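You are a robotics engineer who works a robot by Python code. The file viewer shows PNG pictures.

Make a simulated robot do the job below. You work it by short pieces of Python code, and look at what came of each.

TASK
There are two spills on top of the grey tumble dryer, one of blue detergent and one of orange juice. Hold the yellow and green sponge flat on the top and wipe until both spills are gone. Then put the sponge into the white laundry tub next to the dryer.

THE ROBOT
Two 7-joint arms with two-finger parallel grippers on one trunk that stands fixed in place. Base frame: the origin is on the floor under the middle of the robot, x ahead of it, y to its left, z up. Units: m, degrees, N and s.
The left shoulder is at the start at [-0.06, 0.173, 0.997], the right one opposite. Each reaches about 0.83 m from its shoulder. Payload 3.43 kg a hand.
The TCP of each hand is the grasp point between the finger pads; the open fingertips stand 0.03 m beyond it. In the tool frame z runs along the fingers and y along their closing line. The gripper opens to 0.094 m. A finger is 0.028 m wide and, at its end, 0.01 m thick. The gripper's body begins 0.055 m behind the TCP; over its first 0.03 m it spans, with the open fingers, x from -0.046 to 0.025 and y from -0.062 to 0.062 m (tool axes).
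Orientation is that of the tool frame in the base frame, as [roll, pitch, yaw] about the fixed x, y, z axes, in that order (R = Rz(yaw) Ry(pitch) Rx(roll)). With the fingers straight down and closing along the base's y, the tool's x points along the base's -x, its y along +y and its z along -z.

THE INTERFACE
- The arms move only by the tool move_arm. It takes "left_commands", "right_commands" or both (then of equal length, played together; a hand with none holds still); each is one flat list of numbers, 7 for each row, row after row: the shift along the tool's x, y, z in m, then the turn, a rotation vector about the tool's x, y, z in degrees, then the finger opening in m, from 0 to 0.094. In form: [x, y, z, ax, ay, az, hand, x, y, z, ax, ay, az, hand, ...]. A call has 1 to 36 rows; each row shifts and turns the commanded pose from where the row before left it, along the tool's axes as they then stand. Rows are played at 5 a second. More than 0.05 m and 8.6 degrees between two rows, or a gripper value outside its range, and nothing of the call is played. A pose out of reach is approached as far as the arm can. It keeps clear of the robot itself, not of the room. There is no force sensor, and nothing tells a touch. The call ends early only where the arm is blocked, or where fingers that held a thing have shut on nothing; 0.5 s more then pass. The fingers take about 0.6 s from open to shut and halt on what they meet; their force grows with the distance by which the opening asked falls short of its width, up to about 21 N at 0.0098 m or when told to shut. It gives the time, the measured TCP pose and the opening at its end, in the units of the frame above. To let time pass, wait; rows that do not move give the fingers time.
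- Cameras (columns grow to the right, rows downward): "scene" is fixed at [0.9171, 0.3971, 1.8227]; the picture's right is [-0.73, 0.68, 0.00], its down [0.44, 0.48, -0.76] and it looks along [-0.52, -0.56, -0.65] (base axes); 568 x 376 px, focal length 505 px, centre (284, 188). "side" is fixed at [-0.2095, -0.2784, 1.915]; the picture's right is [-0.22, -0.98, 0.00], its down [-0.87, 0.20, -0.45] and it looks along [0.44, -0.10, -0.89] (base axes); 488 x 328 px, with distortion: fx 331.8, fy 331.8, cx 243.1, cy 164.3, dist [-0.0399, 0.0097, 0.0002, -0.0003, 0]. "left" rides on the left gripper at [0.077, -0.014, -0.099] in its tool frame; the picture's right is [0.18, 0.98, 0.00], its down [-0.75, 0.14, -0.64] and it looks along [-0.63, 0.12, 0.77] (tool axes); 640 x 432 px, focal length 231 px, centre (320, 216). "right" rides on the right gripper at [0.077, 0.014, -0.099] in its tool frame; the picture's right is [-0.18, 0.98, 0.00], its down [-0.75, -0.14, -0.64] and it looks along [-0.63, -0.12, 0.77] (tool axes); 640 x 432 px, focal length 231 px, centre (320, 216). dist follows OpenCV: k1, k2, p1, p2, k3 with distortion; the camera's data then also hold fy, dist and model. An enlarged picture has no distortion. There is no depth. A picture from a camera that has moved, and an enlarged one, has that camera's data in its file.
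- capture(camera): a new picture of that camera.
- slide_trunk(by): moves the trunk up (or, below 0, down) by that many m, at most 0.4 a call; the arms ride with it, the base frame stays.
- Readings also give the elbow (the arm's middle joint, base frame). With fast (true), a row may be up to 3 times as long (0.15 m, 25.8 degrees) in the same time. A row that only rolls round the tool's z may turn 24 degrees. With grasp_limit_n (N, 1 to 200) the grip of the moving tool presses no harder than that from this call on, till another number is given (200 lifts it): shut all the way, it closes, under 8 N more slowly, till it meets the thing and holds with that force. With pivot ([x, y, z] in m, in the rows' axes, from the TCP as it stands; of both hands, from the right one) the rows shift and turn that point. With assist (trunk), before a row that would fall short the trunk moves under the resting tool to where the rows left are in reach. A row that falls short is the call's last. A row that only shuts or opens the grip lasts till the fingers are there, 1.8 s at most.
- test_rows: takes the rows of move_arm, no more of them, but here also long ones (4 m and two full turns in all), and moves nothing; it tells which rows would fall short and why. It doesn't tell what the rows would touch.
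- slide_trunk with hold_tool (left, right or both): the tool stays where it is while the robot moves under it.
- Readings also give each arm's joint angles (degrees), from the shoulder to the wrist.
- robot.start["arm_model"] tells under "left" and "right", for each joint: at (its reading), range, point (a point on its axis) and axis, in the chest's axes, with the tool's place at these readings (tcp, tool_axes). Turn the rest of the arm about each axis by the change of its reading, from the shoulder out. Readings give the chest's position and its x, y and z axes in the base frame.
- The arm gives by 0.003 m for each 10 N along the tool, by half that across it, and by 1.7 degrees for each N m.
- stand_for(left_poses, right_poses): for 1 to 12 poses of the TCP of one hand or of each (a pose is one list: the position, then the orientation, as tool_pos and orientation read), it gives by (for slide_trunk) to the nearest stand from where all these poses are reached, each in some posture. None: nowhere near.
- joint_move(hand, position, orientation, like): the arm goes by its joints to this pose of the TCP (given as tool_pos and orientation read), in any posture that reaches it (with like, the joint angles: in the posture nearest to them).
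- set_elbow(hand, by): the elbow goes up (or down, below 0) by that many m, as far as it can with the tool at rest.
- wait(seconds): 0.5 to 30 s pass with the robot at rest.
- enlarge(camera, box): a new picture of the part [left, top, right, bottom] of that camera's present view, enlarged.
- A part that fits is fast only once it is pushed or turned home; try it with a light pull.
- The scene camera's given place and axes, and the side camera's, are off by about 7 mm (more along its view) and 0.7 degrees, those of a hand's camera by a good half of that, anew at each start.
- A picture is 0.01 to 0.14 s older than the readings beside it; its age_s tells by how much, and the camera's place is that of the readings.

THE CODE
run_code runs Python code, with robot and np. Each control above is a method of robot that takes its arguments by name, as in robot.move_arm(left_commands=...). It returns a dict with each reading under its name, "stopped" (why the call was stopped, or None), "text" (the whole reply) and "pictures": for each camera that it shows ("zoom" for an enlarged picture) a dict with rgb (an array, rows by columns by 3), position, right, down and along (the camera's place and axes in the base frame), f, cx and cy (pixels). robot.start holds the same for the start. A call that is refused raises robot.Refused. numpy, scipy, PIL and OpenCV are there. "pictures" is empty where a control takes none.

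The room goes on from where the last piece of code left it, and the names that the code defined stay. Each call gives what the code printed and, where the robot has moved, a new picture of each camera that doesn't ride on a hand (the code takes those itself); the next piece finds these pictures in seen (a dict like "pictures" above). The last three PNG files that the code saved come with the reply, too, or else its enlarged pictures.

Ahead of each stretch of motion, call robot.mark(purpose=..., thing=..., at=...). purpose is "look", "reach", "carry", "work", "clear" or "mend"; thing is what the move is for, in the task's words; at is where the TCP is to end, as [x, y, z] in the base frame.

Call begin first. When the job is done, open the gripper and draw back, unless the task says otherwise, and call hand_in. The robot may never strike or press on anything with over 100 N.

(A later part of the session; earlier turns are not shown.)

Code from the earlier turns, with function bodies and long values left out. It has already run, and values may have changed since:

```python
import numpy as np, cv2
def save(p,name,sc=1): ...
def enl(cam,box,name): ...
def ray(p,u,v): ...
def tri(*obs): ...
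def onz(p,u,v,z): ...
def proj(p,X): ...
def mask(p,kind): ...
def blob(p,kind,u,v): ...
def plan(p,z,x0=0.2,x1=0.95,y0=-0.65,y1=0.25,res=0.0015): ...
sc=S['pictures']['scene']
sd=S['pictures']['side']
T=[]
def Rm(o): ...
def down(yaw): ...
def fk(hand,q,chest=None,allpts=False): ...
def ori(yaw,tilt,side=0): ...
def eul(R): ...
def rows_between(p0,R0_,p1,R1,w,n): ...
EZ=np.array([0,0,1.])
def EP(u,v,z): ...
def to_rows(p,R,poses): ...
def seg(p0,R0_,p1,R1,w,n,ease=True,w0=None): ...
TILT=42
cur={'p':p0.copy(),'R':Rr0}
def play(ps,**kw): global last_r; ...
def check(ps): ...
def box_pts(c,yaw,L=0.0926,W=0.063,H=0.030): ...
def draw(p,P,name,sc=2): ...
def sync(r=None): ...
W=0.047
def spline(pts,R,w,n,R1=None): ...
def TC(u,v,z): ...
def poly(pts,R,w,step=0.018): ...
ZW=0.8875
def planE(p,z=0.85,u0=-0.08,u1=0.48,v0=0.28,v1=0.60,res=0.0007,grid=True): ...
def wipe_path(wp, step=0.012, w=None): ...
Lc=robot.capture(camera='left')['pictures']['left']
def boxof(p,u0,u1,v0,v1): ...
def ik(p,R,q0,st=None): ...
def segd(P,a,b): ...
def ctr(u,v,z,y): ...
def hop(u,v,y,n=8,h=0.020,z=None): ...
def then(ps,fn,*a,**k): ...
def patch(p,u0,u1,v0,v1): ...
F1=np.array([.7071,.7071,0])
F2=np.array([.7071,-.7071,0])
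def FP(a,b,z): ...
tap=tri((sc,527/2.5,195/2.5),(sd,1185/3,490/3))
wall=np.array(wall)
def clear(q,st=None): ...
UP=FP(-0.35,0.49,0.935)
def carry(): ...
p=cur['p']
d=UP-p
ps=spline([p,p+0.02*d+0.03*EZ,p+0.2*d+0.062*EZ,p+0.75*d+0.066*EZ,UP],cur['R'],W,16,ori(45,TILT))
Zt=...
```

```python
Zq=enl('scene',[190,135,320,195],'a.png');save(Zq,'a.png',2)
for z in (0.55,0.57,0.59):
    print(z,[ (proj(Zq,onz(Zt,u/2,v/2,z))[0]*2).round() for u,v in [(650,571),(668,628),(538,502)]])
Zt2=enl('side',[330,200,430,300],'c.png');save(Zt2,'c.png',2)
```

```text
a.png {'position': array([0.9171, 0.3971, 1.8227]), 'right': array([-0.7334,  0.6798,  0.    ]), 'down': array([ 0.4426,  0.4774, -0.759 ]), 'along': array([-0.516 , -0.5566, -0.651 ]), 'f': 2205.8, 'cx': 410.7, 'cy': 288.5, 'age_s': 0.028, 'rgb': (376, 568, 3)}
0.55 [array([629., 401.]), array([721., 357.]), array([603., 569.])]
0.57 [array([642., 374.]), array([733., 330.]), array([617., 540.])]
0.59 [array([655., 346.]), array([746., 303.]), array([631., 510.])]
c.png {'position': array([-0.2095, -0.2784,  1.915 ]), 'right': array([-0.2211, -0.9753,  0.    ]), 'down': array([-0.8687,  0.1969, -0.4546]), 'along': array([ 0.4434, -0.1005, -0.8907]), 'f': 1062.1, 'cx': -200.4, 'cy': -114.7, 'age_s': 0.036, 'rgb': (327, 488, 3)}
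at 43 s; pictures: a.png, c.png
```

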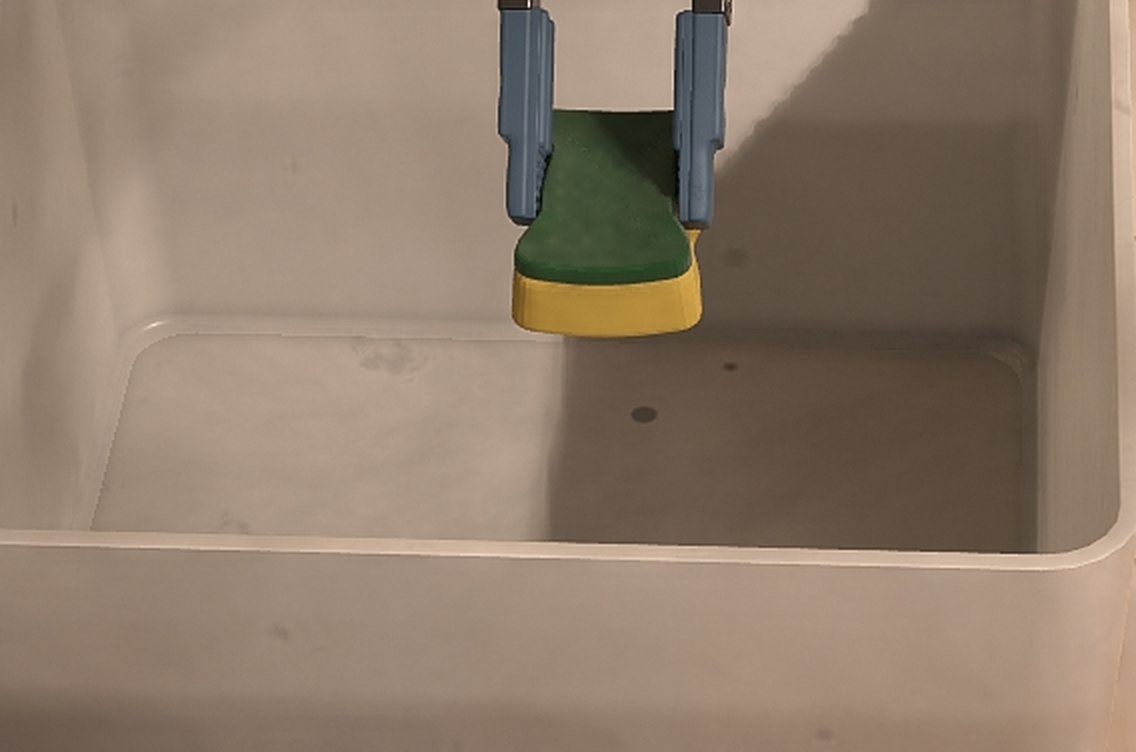

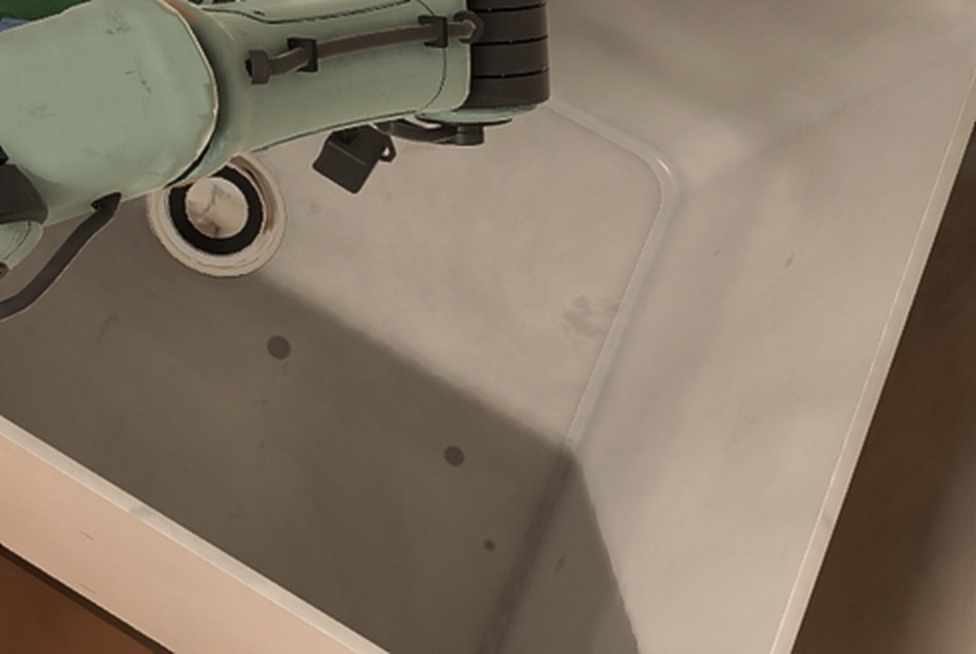

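```python
print(tri((Zq,644/2,414/2),(Zt2,453/2,456/2)),tri((Zq,730/2,367/2),(Zt2,489/2,546/2)))
for y,a_,b_ in [(45,-0.35,0.49),(45,-0.34,0.51),(35,-0.34,0.51),(25,-0.34,0.53)]:
    P=FP(a_,b_,0.588);R=ori(y,TILT)
    ps=seg(cur['p'],cur['R'],P,R,W,13)
    q=last_r['right_joint angles'];cl=[]
    for p,RR,w in ps: q=ik(p,RR,q);cl.append(clear(q))
    pts=fk('right',q,allpts=True)
    print(y,P,q.round(0),np.min(cl,0),'elbow',pts[3],pts[3]@F1,pts[3]@F2,segd(wall,pts[2],pts[3]).min(),segd(wall,pts[3],pts[4]).min(),robot.test_rows(right_commands=to_rows(cur['p'],cur['R'],ps))['text'])
```

```text
(array([-0.1135, -0.8413,  0.545 ]), [0.0039, 0.0039]) (array([-0.1678, -0.8421,  0.5435]), [0.004, 0.004])
45 [ 0.099 -0.594  0.588] [  86.   69.   12.   56.   28.   66. -148.] [0.083 0.097 0.127] elbow [-0.0337 -0.495   0.9642] -0.3738241971985135 0.3261909761343527 0.10425225169551913 0.0800897014269984 every row is in reach
45 [ 0.1202 -0.601   0.588 ] [  83.   70.   12.   51.   28.   68. -145.] [0.089 0.087 0.147] elbow [-0.0221 -0.4926  0.9538] -0.3639133805548649 0.3327074692862946 0.09417718811265216 0.07993028143924766 every row is in reach
35 [ 0.1202 -0.601   0.588 ] [  86.   67.   13.   60.   35.   60. -145.] [0.085 0.087 0.126] elbow [-0.0325 -0.4957  0.9734] -0.3735009595368151 0.32747912720155126 0.11341737213353059 0.08475456798782705 every row is in reach
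25 [ 0.1343 -0.6152  0.588 ] [  86.   66.   14.   63.   41.   54. -141.] [0.085 0.087 0.126] elbow [-0.0334 -0.496   0.9781] -0.37434092501342153 0.3271677923453297 0.1181792383283028 0.08619849077967454 every row is in reach
at 43 s; pictures: scene, side
```

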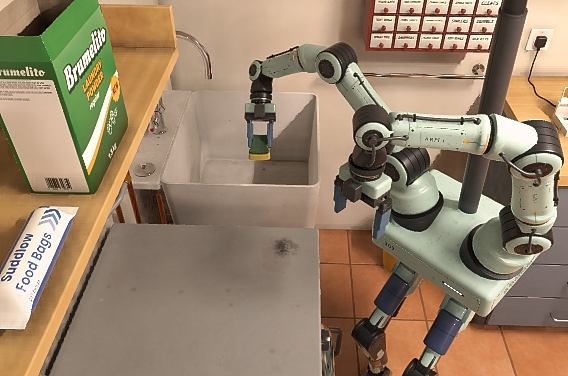

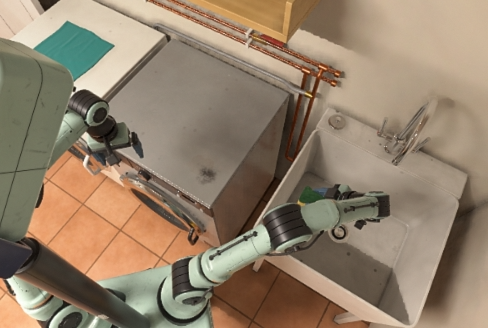

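```python
PT=FP(-0.345,0.525,0.59);RT=ori(30,TILT)
ps=seg(cur['p'],cur['R'],PT+0.042*EZ,RT,W,12)
if check(ps):
    robot.mark(purpose='carry',thing='yellow and green sponge',at=[float(x) for x in PT])
    r=play(ps)
    q=r['right_joint angles'];pts=fk('right',q,r,allpts=True);print(clear(q,r),segd(wall,pts[2],pts[3]).min(),segd(wall,pts[3],pts[4]).min())
    R3=robot.capture(camera='right')['pictures']['right'];save(R3,'r.png',2)
    Zb=enl('scene',[200,80,400,230],'b.png');save(Zb,'b.png',2)
    Zt=enl('side',[240,150,380,290],'c.png');save(Zt,'c.png',2)
    for z in (0.545,0.56,0.575):
        print(z,[(proj(R3,onz(sd,u/3,v/3,z))[0]*2).round() for u,v in [(878,709),(916,641),(925,520)]])
```

```text
12 0.03947711162367225 1.9411428382689087 every row is in reach
time: 46.1
left_tool_pos: [0.2934, -0.0433, 1.1231]
left_orientation: [180.0, 0.0, 180.0]
left_width: 0.094
left_joint angles: [-49.5, 21.5, -2.0, 76.2, -19.0, 91.4, 47.1]
left_elbow: [0.083, 0.1676, 1.2871]
right_tool_pos: [0.1265, -0.6169, 0.6324]
right_orientation: [179.9, 42.0, -150.0]
right_width: 0.0489
right_joint angles: [87.4, 60.2, 14.4, 66.4, 37.2, 58.7, -141.3]
right_elbow: [-0.0319, -0.4982, 1.0165]
right joints allow a turn about the tool's z of: [320.0, -70.0]
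trunk travel left (down, up): [-0.274, 0.062]
chest position: [-0.0895, -0.0001, 1.0001]
chest axes: [[0.989, 0.0, -0.1482], [0.0, 1.0, 0.0], [0.1482, 0.0, 0.989]]
stopped None err [-0.0008 -0.0017  0.0004] [-0.1  0.  -0. ]
[0.106, 0.099, 0.136] 0.15300433899008775 0.11599021851718706
b.png {'position': array([0.9171, 0.3971, 1.8227]), 'right': array([-0.7334,  0.6798,  0.    ]), 'down': array([ 0.4426,  0.4774, -0.759 ]), 'along': array([-0.516 , -0.5566, -0.651 ]), 'f': 1265.5, 'cx': 243.9, 'cy': 270.7, 'age_s': 0.039, 'rgb': (376, 568, 3)}
c.png {'position': array([-0.2095, -0.2784,  1.915 ]), 'right': array([-0.2211, -0.9753,  0.    ]), 'down': array([-0.8687,  0.1969, -0.4546]), 'along': array([ 0.4434, -0.1005, -0.8907]), 'f': 767.2, 'cx': 87.2, 'cy': 33.2, 'age_s': 0.047, 'rgb': (327, 488, 3)}
0.545 [array([816.,  99.]), array([498., 232.]), array([363., 374.])]
0.56 [array([843., 137.]), array([513., 263.]), array([370., 393.])]
0.575 [array([871., 179.]), array([529., 296.]), array([378., 412.])]
at 46 s; pictures: scene, side, r.png, b.png, c.png
```

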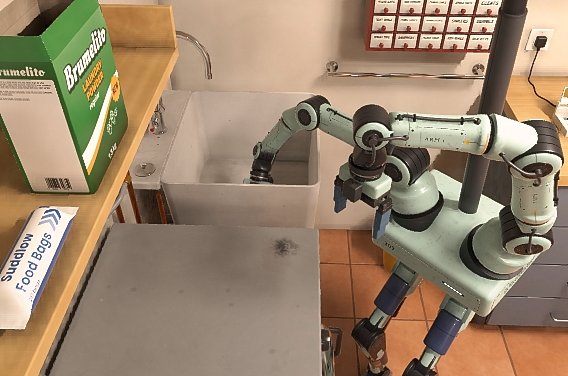

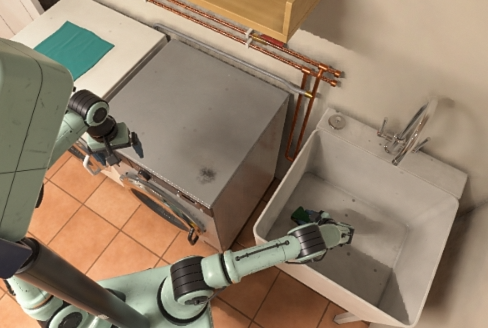

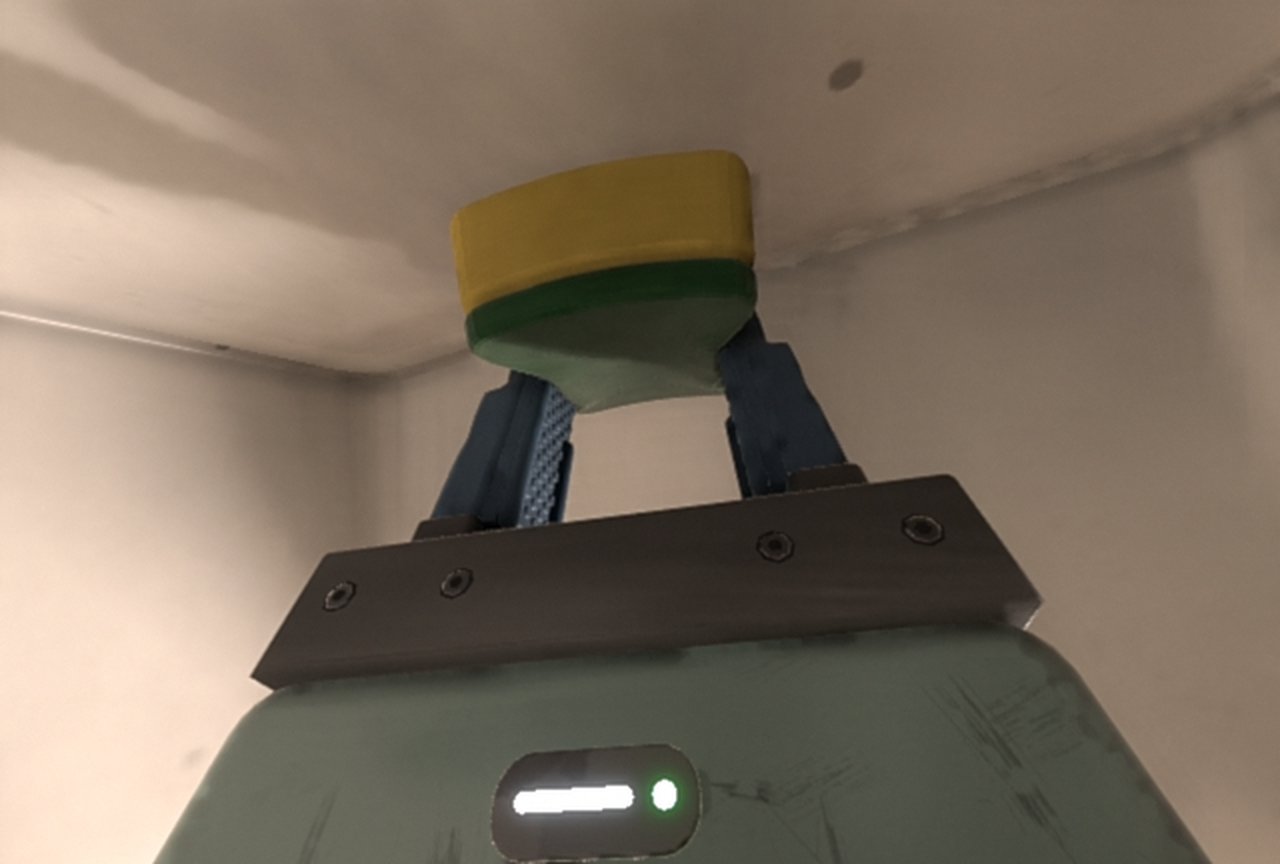

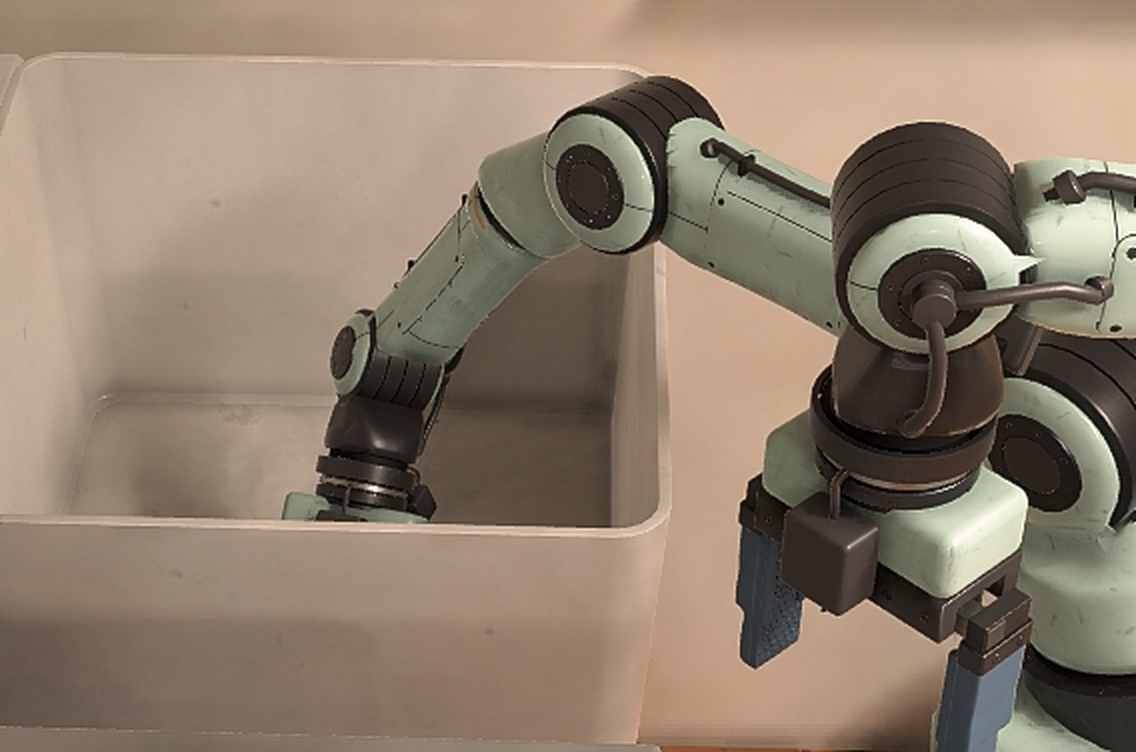

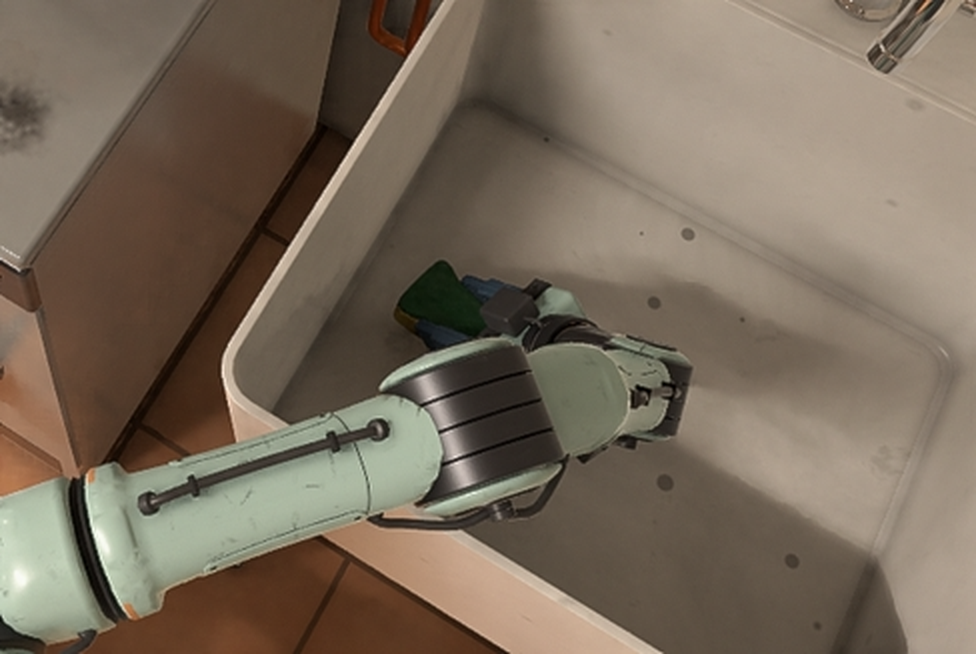

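```python
print(tri((sd,878/3,709/3),(R3,845/2,75/2)),tri((Zt,546/2,140/2),(R3,222/2,347/2)),tri((Zt,468/2,106/2),(R3,372/2,373/2)))
Za=enl('left',boxof(Lc,-0.02,0.14,0.35,0.56),'a.png');save(Za,'a.png',1.5)
print(patch(Za,.06,.09,.41,.44)/patch(Za,.112,.125,.41,.44))
Zb=enl('left',boxof(Lc,0.2,0.48,0.33,0.58),'b.png');save(Zb,'b.png',1.5)
Zc=enl('side',[100,35,295,215],'c.png');save(Zc,'c.png',2)
```

```text
(array([ 0.0926, -0.5587,  0.5452]), [0.0042, 0.0042]) (array([ 0.3135, -0.7714,  0.5439]), [0.0012, 0.0012]) (array([ 0.3665, -0.7083,  0.5424]), [0.0009, 0.0009])
a.png {'position': array([ 0.2171, -0.058 ,  1.2236]), 'right': array([-0.1841,  0.9829, -0.0012]), 'down': array([0.7531, 0.1419, 0.6424]), 'along': array([ 0.6316,  0.1174, -0.7663]), 'f': 561.5, 'cx': 684.0, 'cy': 500.0, 'age_s': 0.049, 'rgb': (432, 640, 3)}
[1.0009 0.9804 0.9714]
b.png {'position': array([ 0.2171, -0.058 ,  1.2236]), 'right': array([-0.1841,  0.9829, -0.0012]), 'down': array([0.7531, 0.1419, 0.6424]), 'along': array([ 0.6316,  0.1174, -0.7663]), 'f': 740.3, 'cx': 432.0, 'cy': 236.8, 'age_s': 0.049, 'rgb': (432, 640, 3)}
c.png {'position': array([-0.2095, -0.2784,  1.915 ]), 'right': array([-0.2211, -0.9753,  0.    ]), 'down': array([-0.8687,  0.1969, -0.4546]), 'along': array([ 0.4434, -0.1005, -0.8907]), 'f': 596.7, 'cx': 327.1, 'cy': 235.5, 'age_s': 0.047, 'rgb': (327, 488, 3)}
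at 46 s; pictures: a.png, b.png, c.png
```

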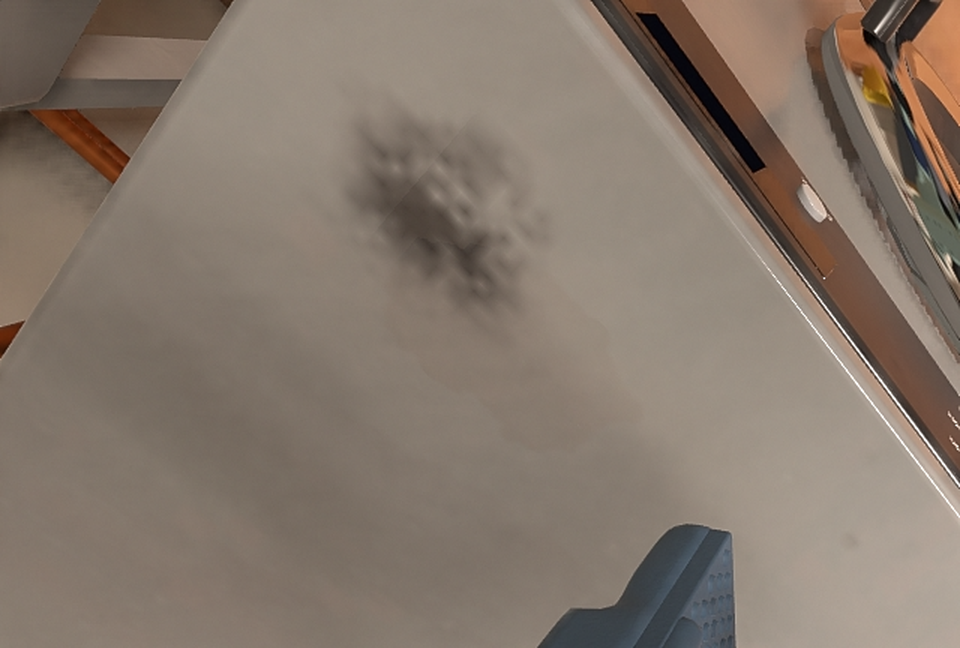

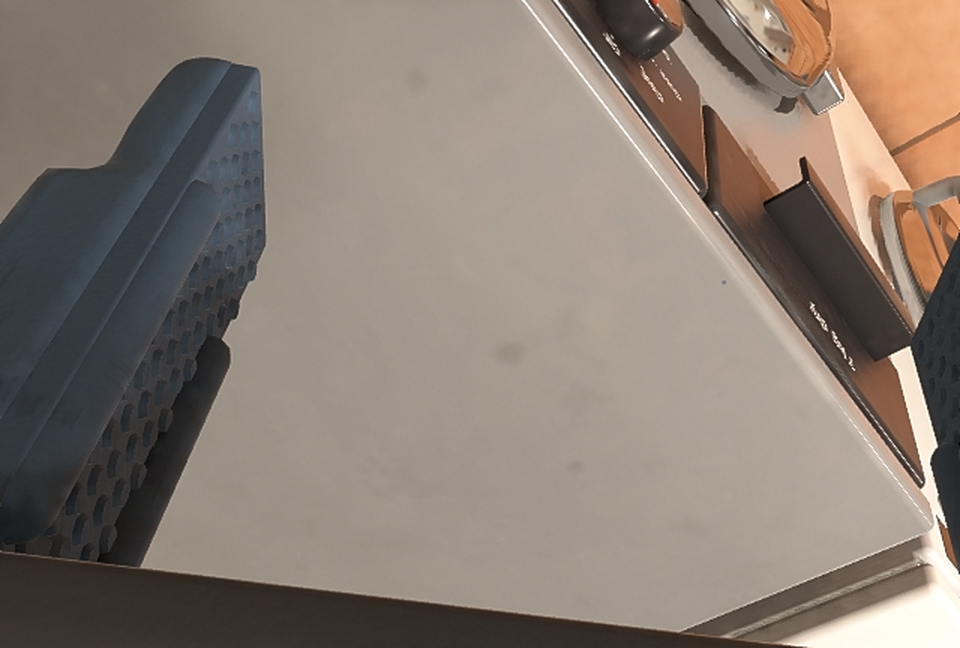

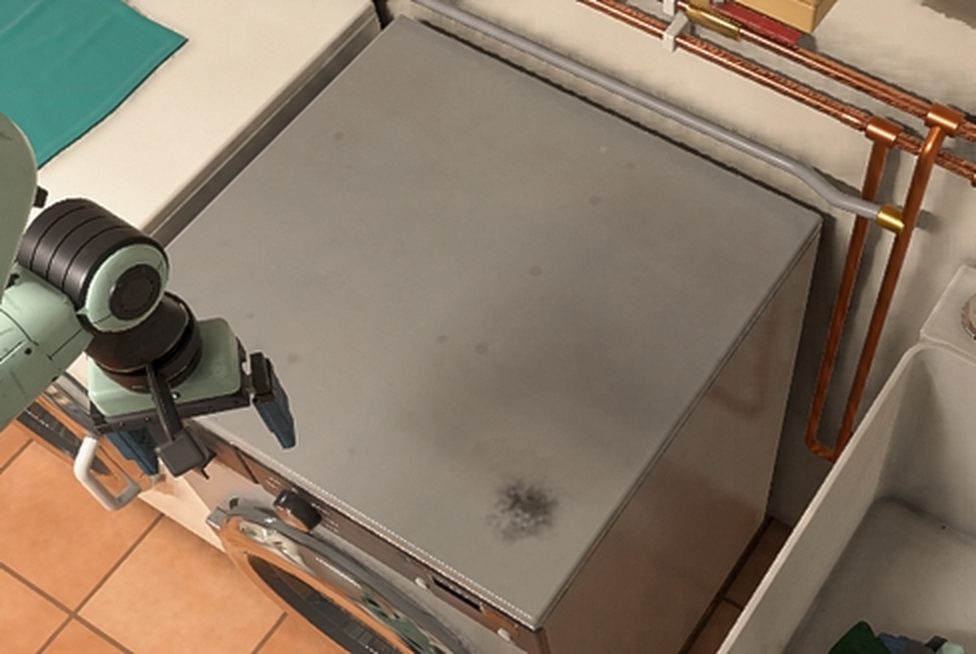

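```python
PT=FP(-0.345,0.525,0.5855)
ps=seg(cur['p'],cur['R'],PT,RT,W,4)
if check(ps):
    robot.mark(purpose='carry',thing='yellow and green sponge',at=[float(x) for x in PT])
    r=play(ps)
    if r['stopped'] is None:
        OUT=FP(-0.335,0.49,0.96)
        robot.mark(purpose='clear',thing='yellow and green sponge',at=[float(x) for x in OUT])
        r=play([(cur['p'],cur['R'],0.094)])
        R4=robot.capture(camera='right')['pictures']['right'];save(R4,'r.png',1.5)
        ps=spline([PT,PT+0.06*EZ,PT+0.15*EZ-0.005*F2,OUT],RT,0.094,14)
        if check(ps): r=play(ps)
    Zt=enl('side',[250,140,400,280],'c.png');save(Zt,'c.png',2)
    Zb=enl('scene',boxof(sc,-0.06,0.38,0.30,0.70),'b.png');save(Zb,'b.png',2)
```

```text
4 0.01644023266258721 3.205306453064557e-15 every row is in reach
time: 47.4
left_tool_pos: [0.2933, -0.0428, 1.1231]
left_orientation: [-179.9, 0.0, 180.0]
left_width: 0.094
left_joint angles: [-49.5, 21.5, -2.0, 76.2, -19.0, 91.4, 47.1]
left_elbow: [0.083, 0.1676, 1.2871]
right_tool_pos: [0.1249, -0.6159, 0.5874]
right_orientation: [179.9, 42.3, -150.0]
right_width: 0.0494
right_joint angles: [86.2, 68.3, 14.2, 58.2, 36.5, 59.0, -141.5]
right_elbow: [-0.0363, -0.4951, 0.9652]
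right joints allow a turn about the tool's z of: [320.0, -60.0]
trunk travel left (down, up): [-0.274, 0.062]
chest position: [-0.0896, 0.0003, 1.0001]
chest axes: [[0.989, -0.0001, -0.148], [0.0, 1.0, -0.0004], [0.148, 0.0004, 0.989]]
stopped None err [-0.0024 -0.0007  0.0019] [-0.1    -0.3    -0.0003]
time: 48.3
left_tool_pos: [0.2934, -0.0431, 1.1232]
left_orientation: [180.0, 0.0, 180.0]
left_width: 0.094
left_joint angles: [-49.5, 21.5, -2.0, 76.1, -19.0, 91.5, 47.1]
left_elbow: [0.083, 0.1676, 1.2871]
right_tool_pos: [0.1253, -0.6139, 0.5838]
right_orientation: [179.9, 42.0, -149.9]
right_width: 0.0937
right_joint angles: [86.1, 68.5, 14.1, 58.3, 36.4, 58.5, -141.5]
right_elbow: [-0.0323, -0.4945, 0.9648]
right joints allow a turn about the tool's z of: [320.0, -60.0]
trunk travel left (down, up): [-0.274, 0.062]
chest position: [-0.0895, 0.0001, 1.0]
chest axes: [[0.989, 0.0, -0.1482], [0.0, 1.0, -0.0002], [0.1482, 0.0002, 0.989]]
stopped None err [-0.002   0.0013 -0.0017] [-0.1669  0.0001 -0.0743]
14 0.04187824174030297 0.0 every row is in reach
time: 51.6
left_tool_pos: [0.2934, -0.0433, 1.1231]
left_orientation: [180.0, 0.0, 180.0]
left_width: 0.094
left_joint angles: [-49.5, 21.5, -2.0, 76.2, -19.0, 91.4, 47.1]
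left_elbow: [0.083, 0.1676, 1.2871]
right_tool_pos: [0.1078, -0.583, 0.9572]
right_orientation: [180.0, 42.0, -150.0]
right_width: 0.0937
right_joint angles: [98.6, 14.2, 16.4, 88.4, 40.1, 81.0, -130.2]
right_elbow: [-0.0305, -0.382, 1.2422]
right joints allow a turn about the tool's z of: [310.0, -40.0]
trunk travel left (down, up): [-0.274, 0.062]
chest position: [-0.0895, -0.0001, 1.0]
chest axes: [[0.989, 0.0, -0.1482], [0.0, 1.0, 0.0], [0.1482, 0.0, 0.989]]
stopped None err [-0.0018  0.0004 -0.0028] [-0.  0. -0.]
c.png {'position': array([-0.2095, -0.2784,  1.915 ]), 'right': array([-0.2211, -0.9753,  0.    ]), 'down': array([-0.8687,  0.1969, -0.4546]), 'along': array([ 0.4434, -0.1005, -0.8907]), 'f': 766.8, 'cx': 52.2, 'cy': 56.6, 'age_s': 0.019, 'rgb': (327, 488, 3)}
b.png {'position': array([0.9171, 0.3971, 1.8227]), 'right': array([-0.7334,  0.6798,  0.    ]), 'down': array([ 0.4426,  0.4774, -0.759 ]), 'along': array([-0.516 , -0.5566, -0.651 ]), 'f': 1257.1, 'cx': 402.3, 'cy': -92.1, 'age_s': 0.045, 'rgb': (376, 568, 3)}
at 52 s; pictures: scene, side, r.png, c.png, b.png
```

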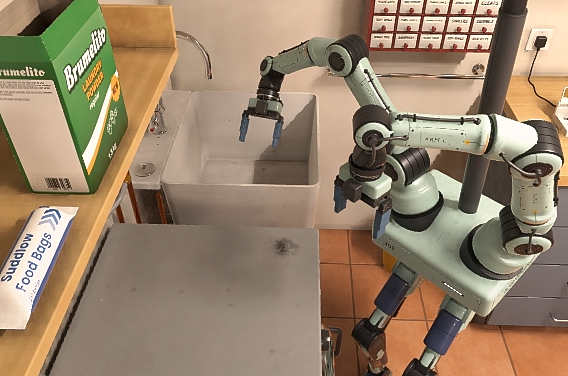

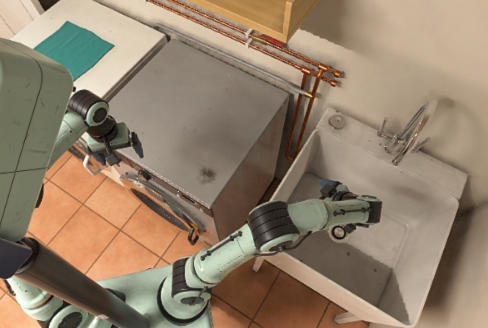

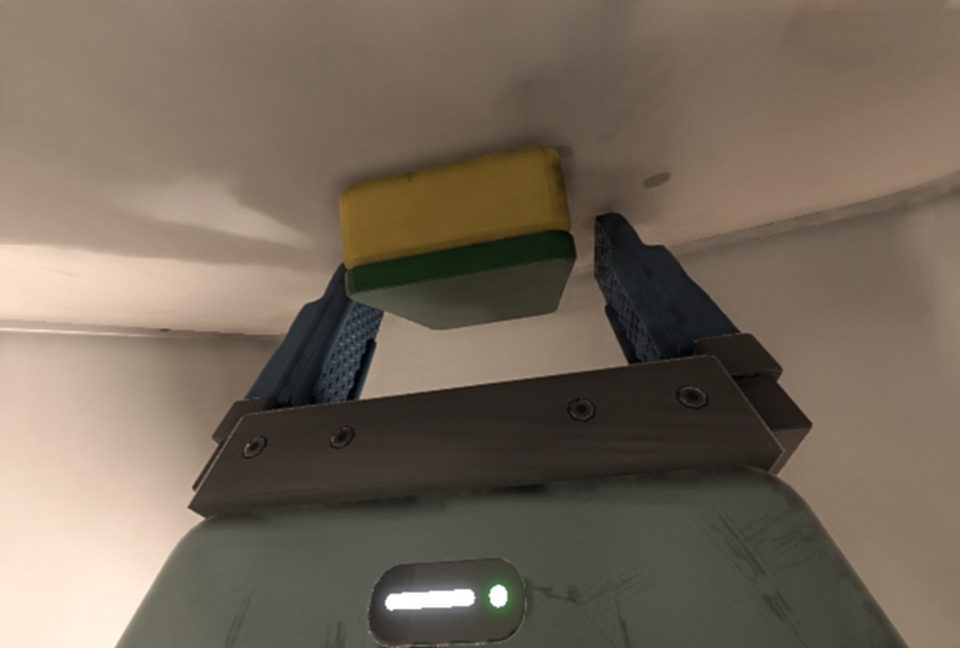

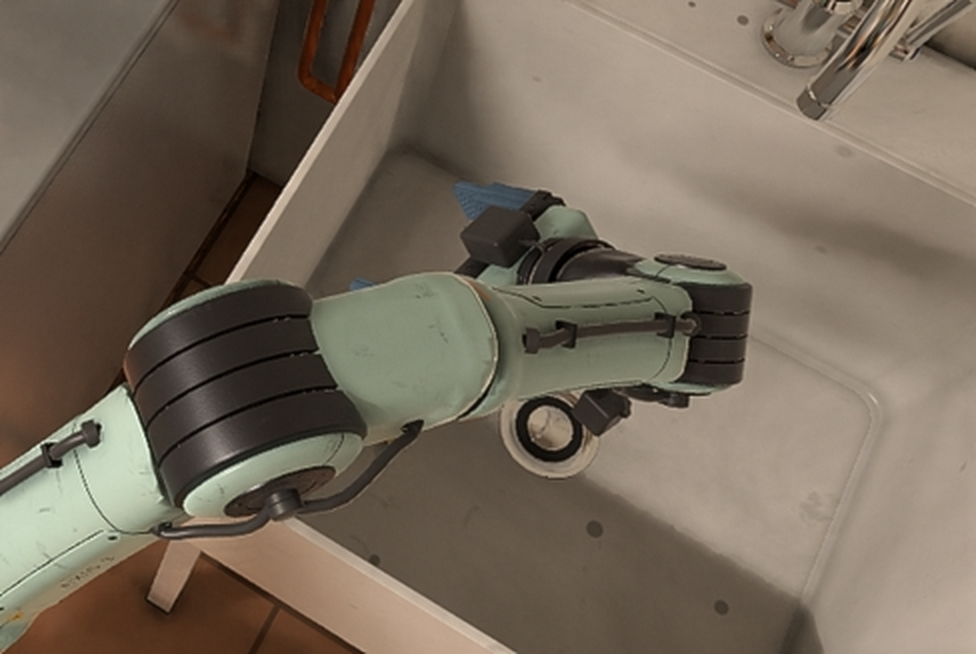

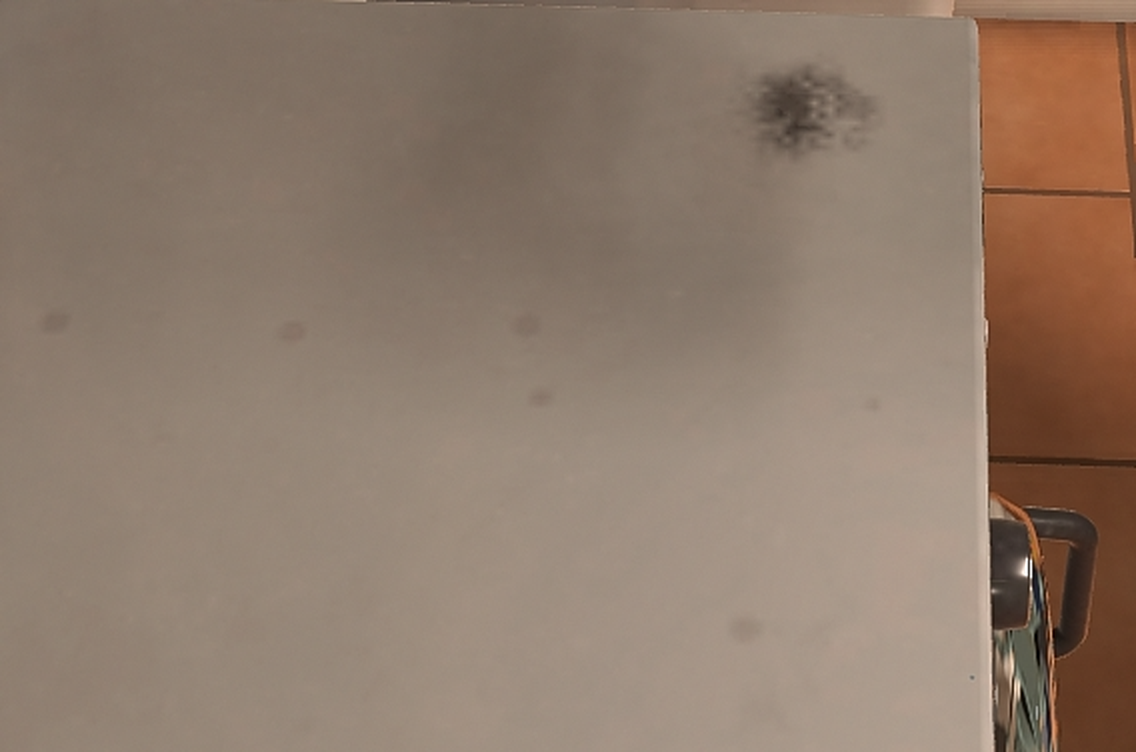

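Request:
hand_in()

```text
Handed in.
```

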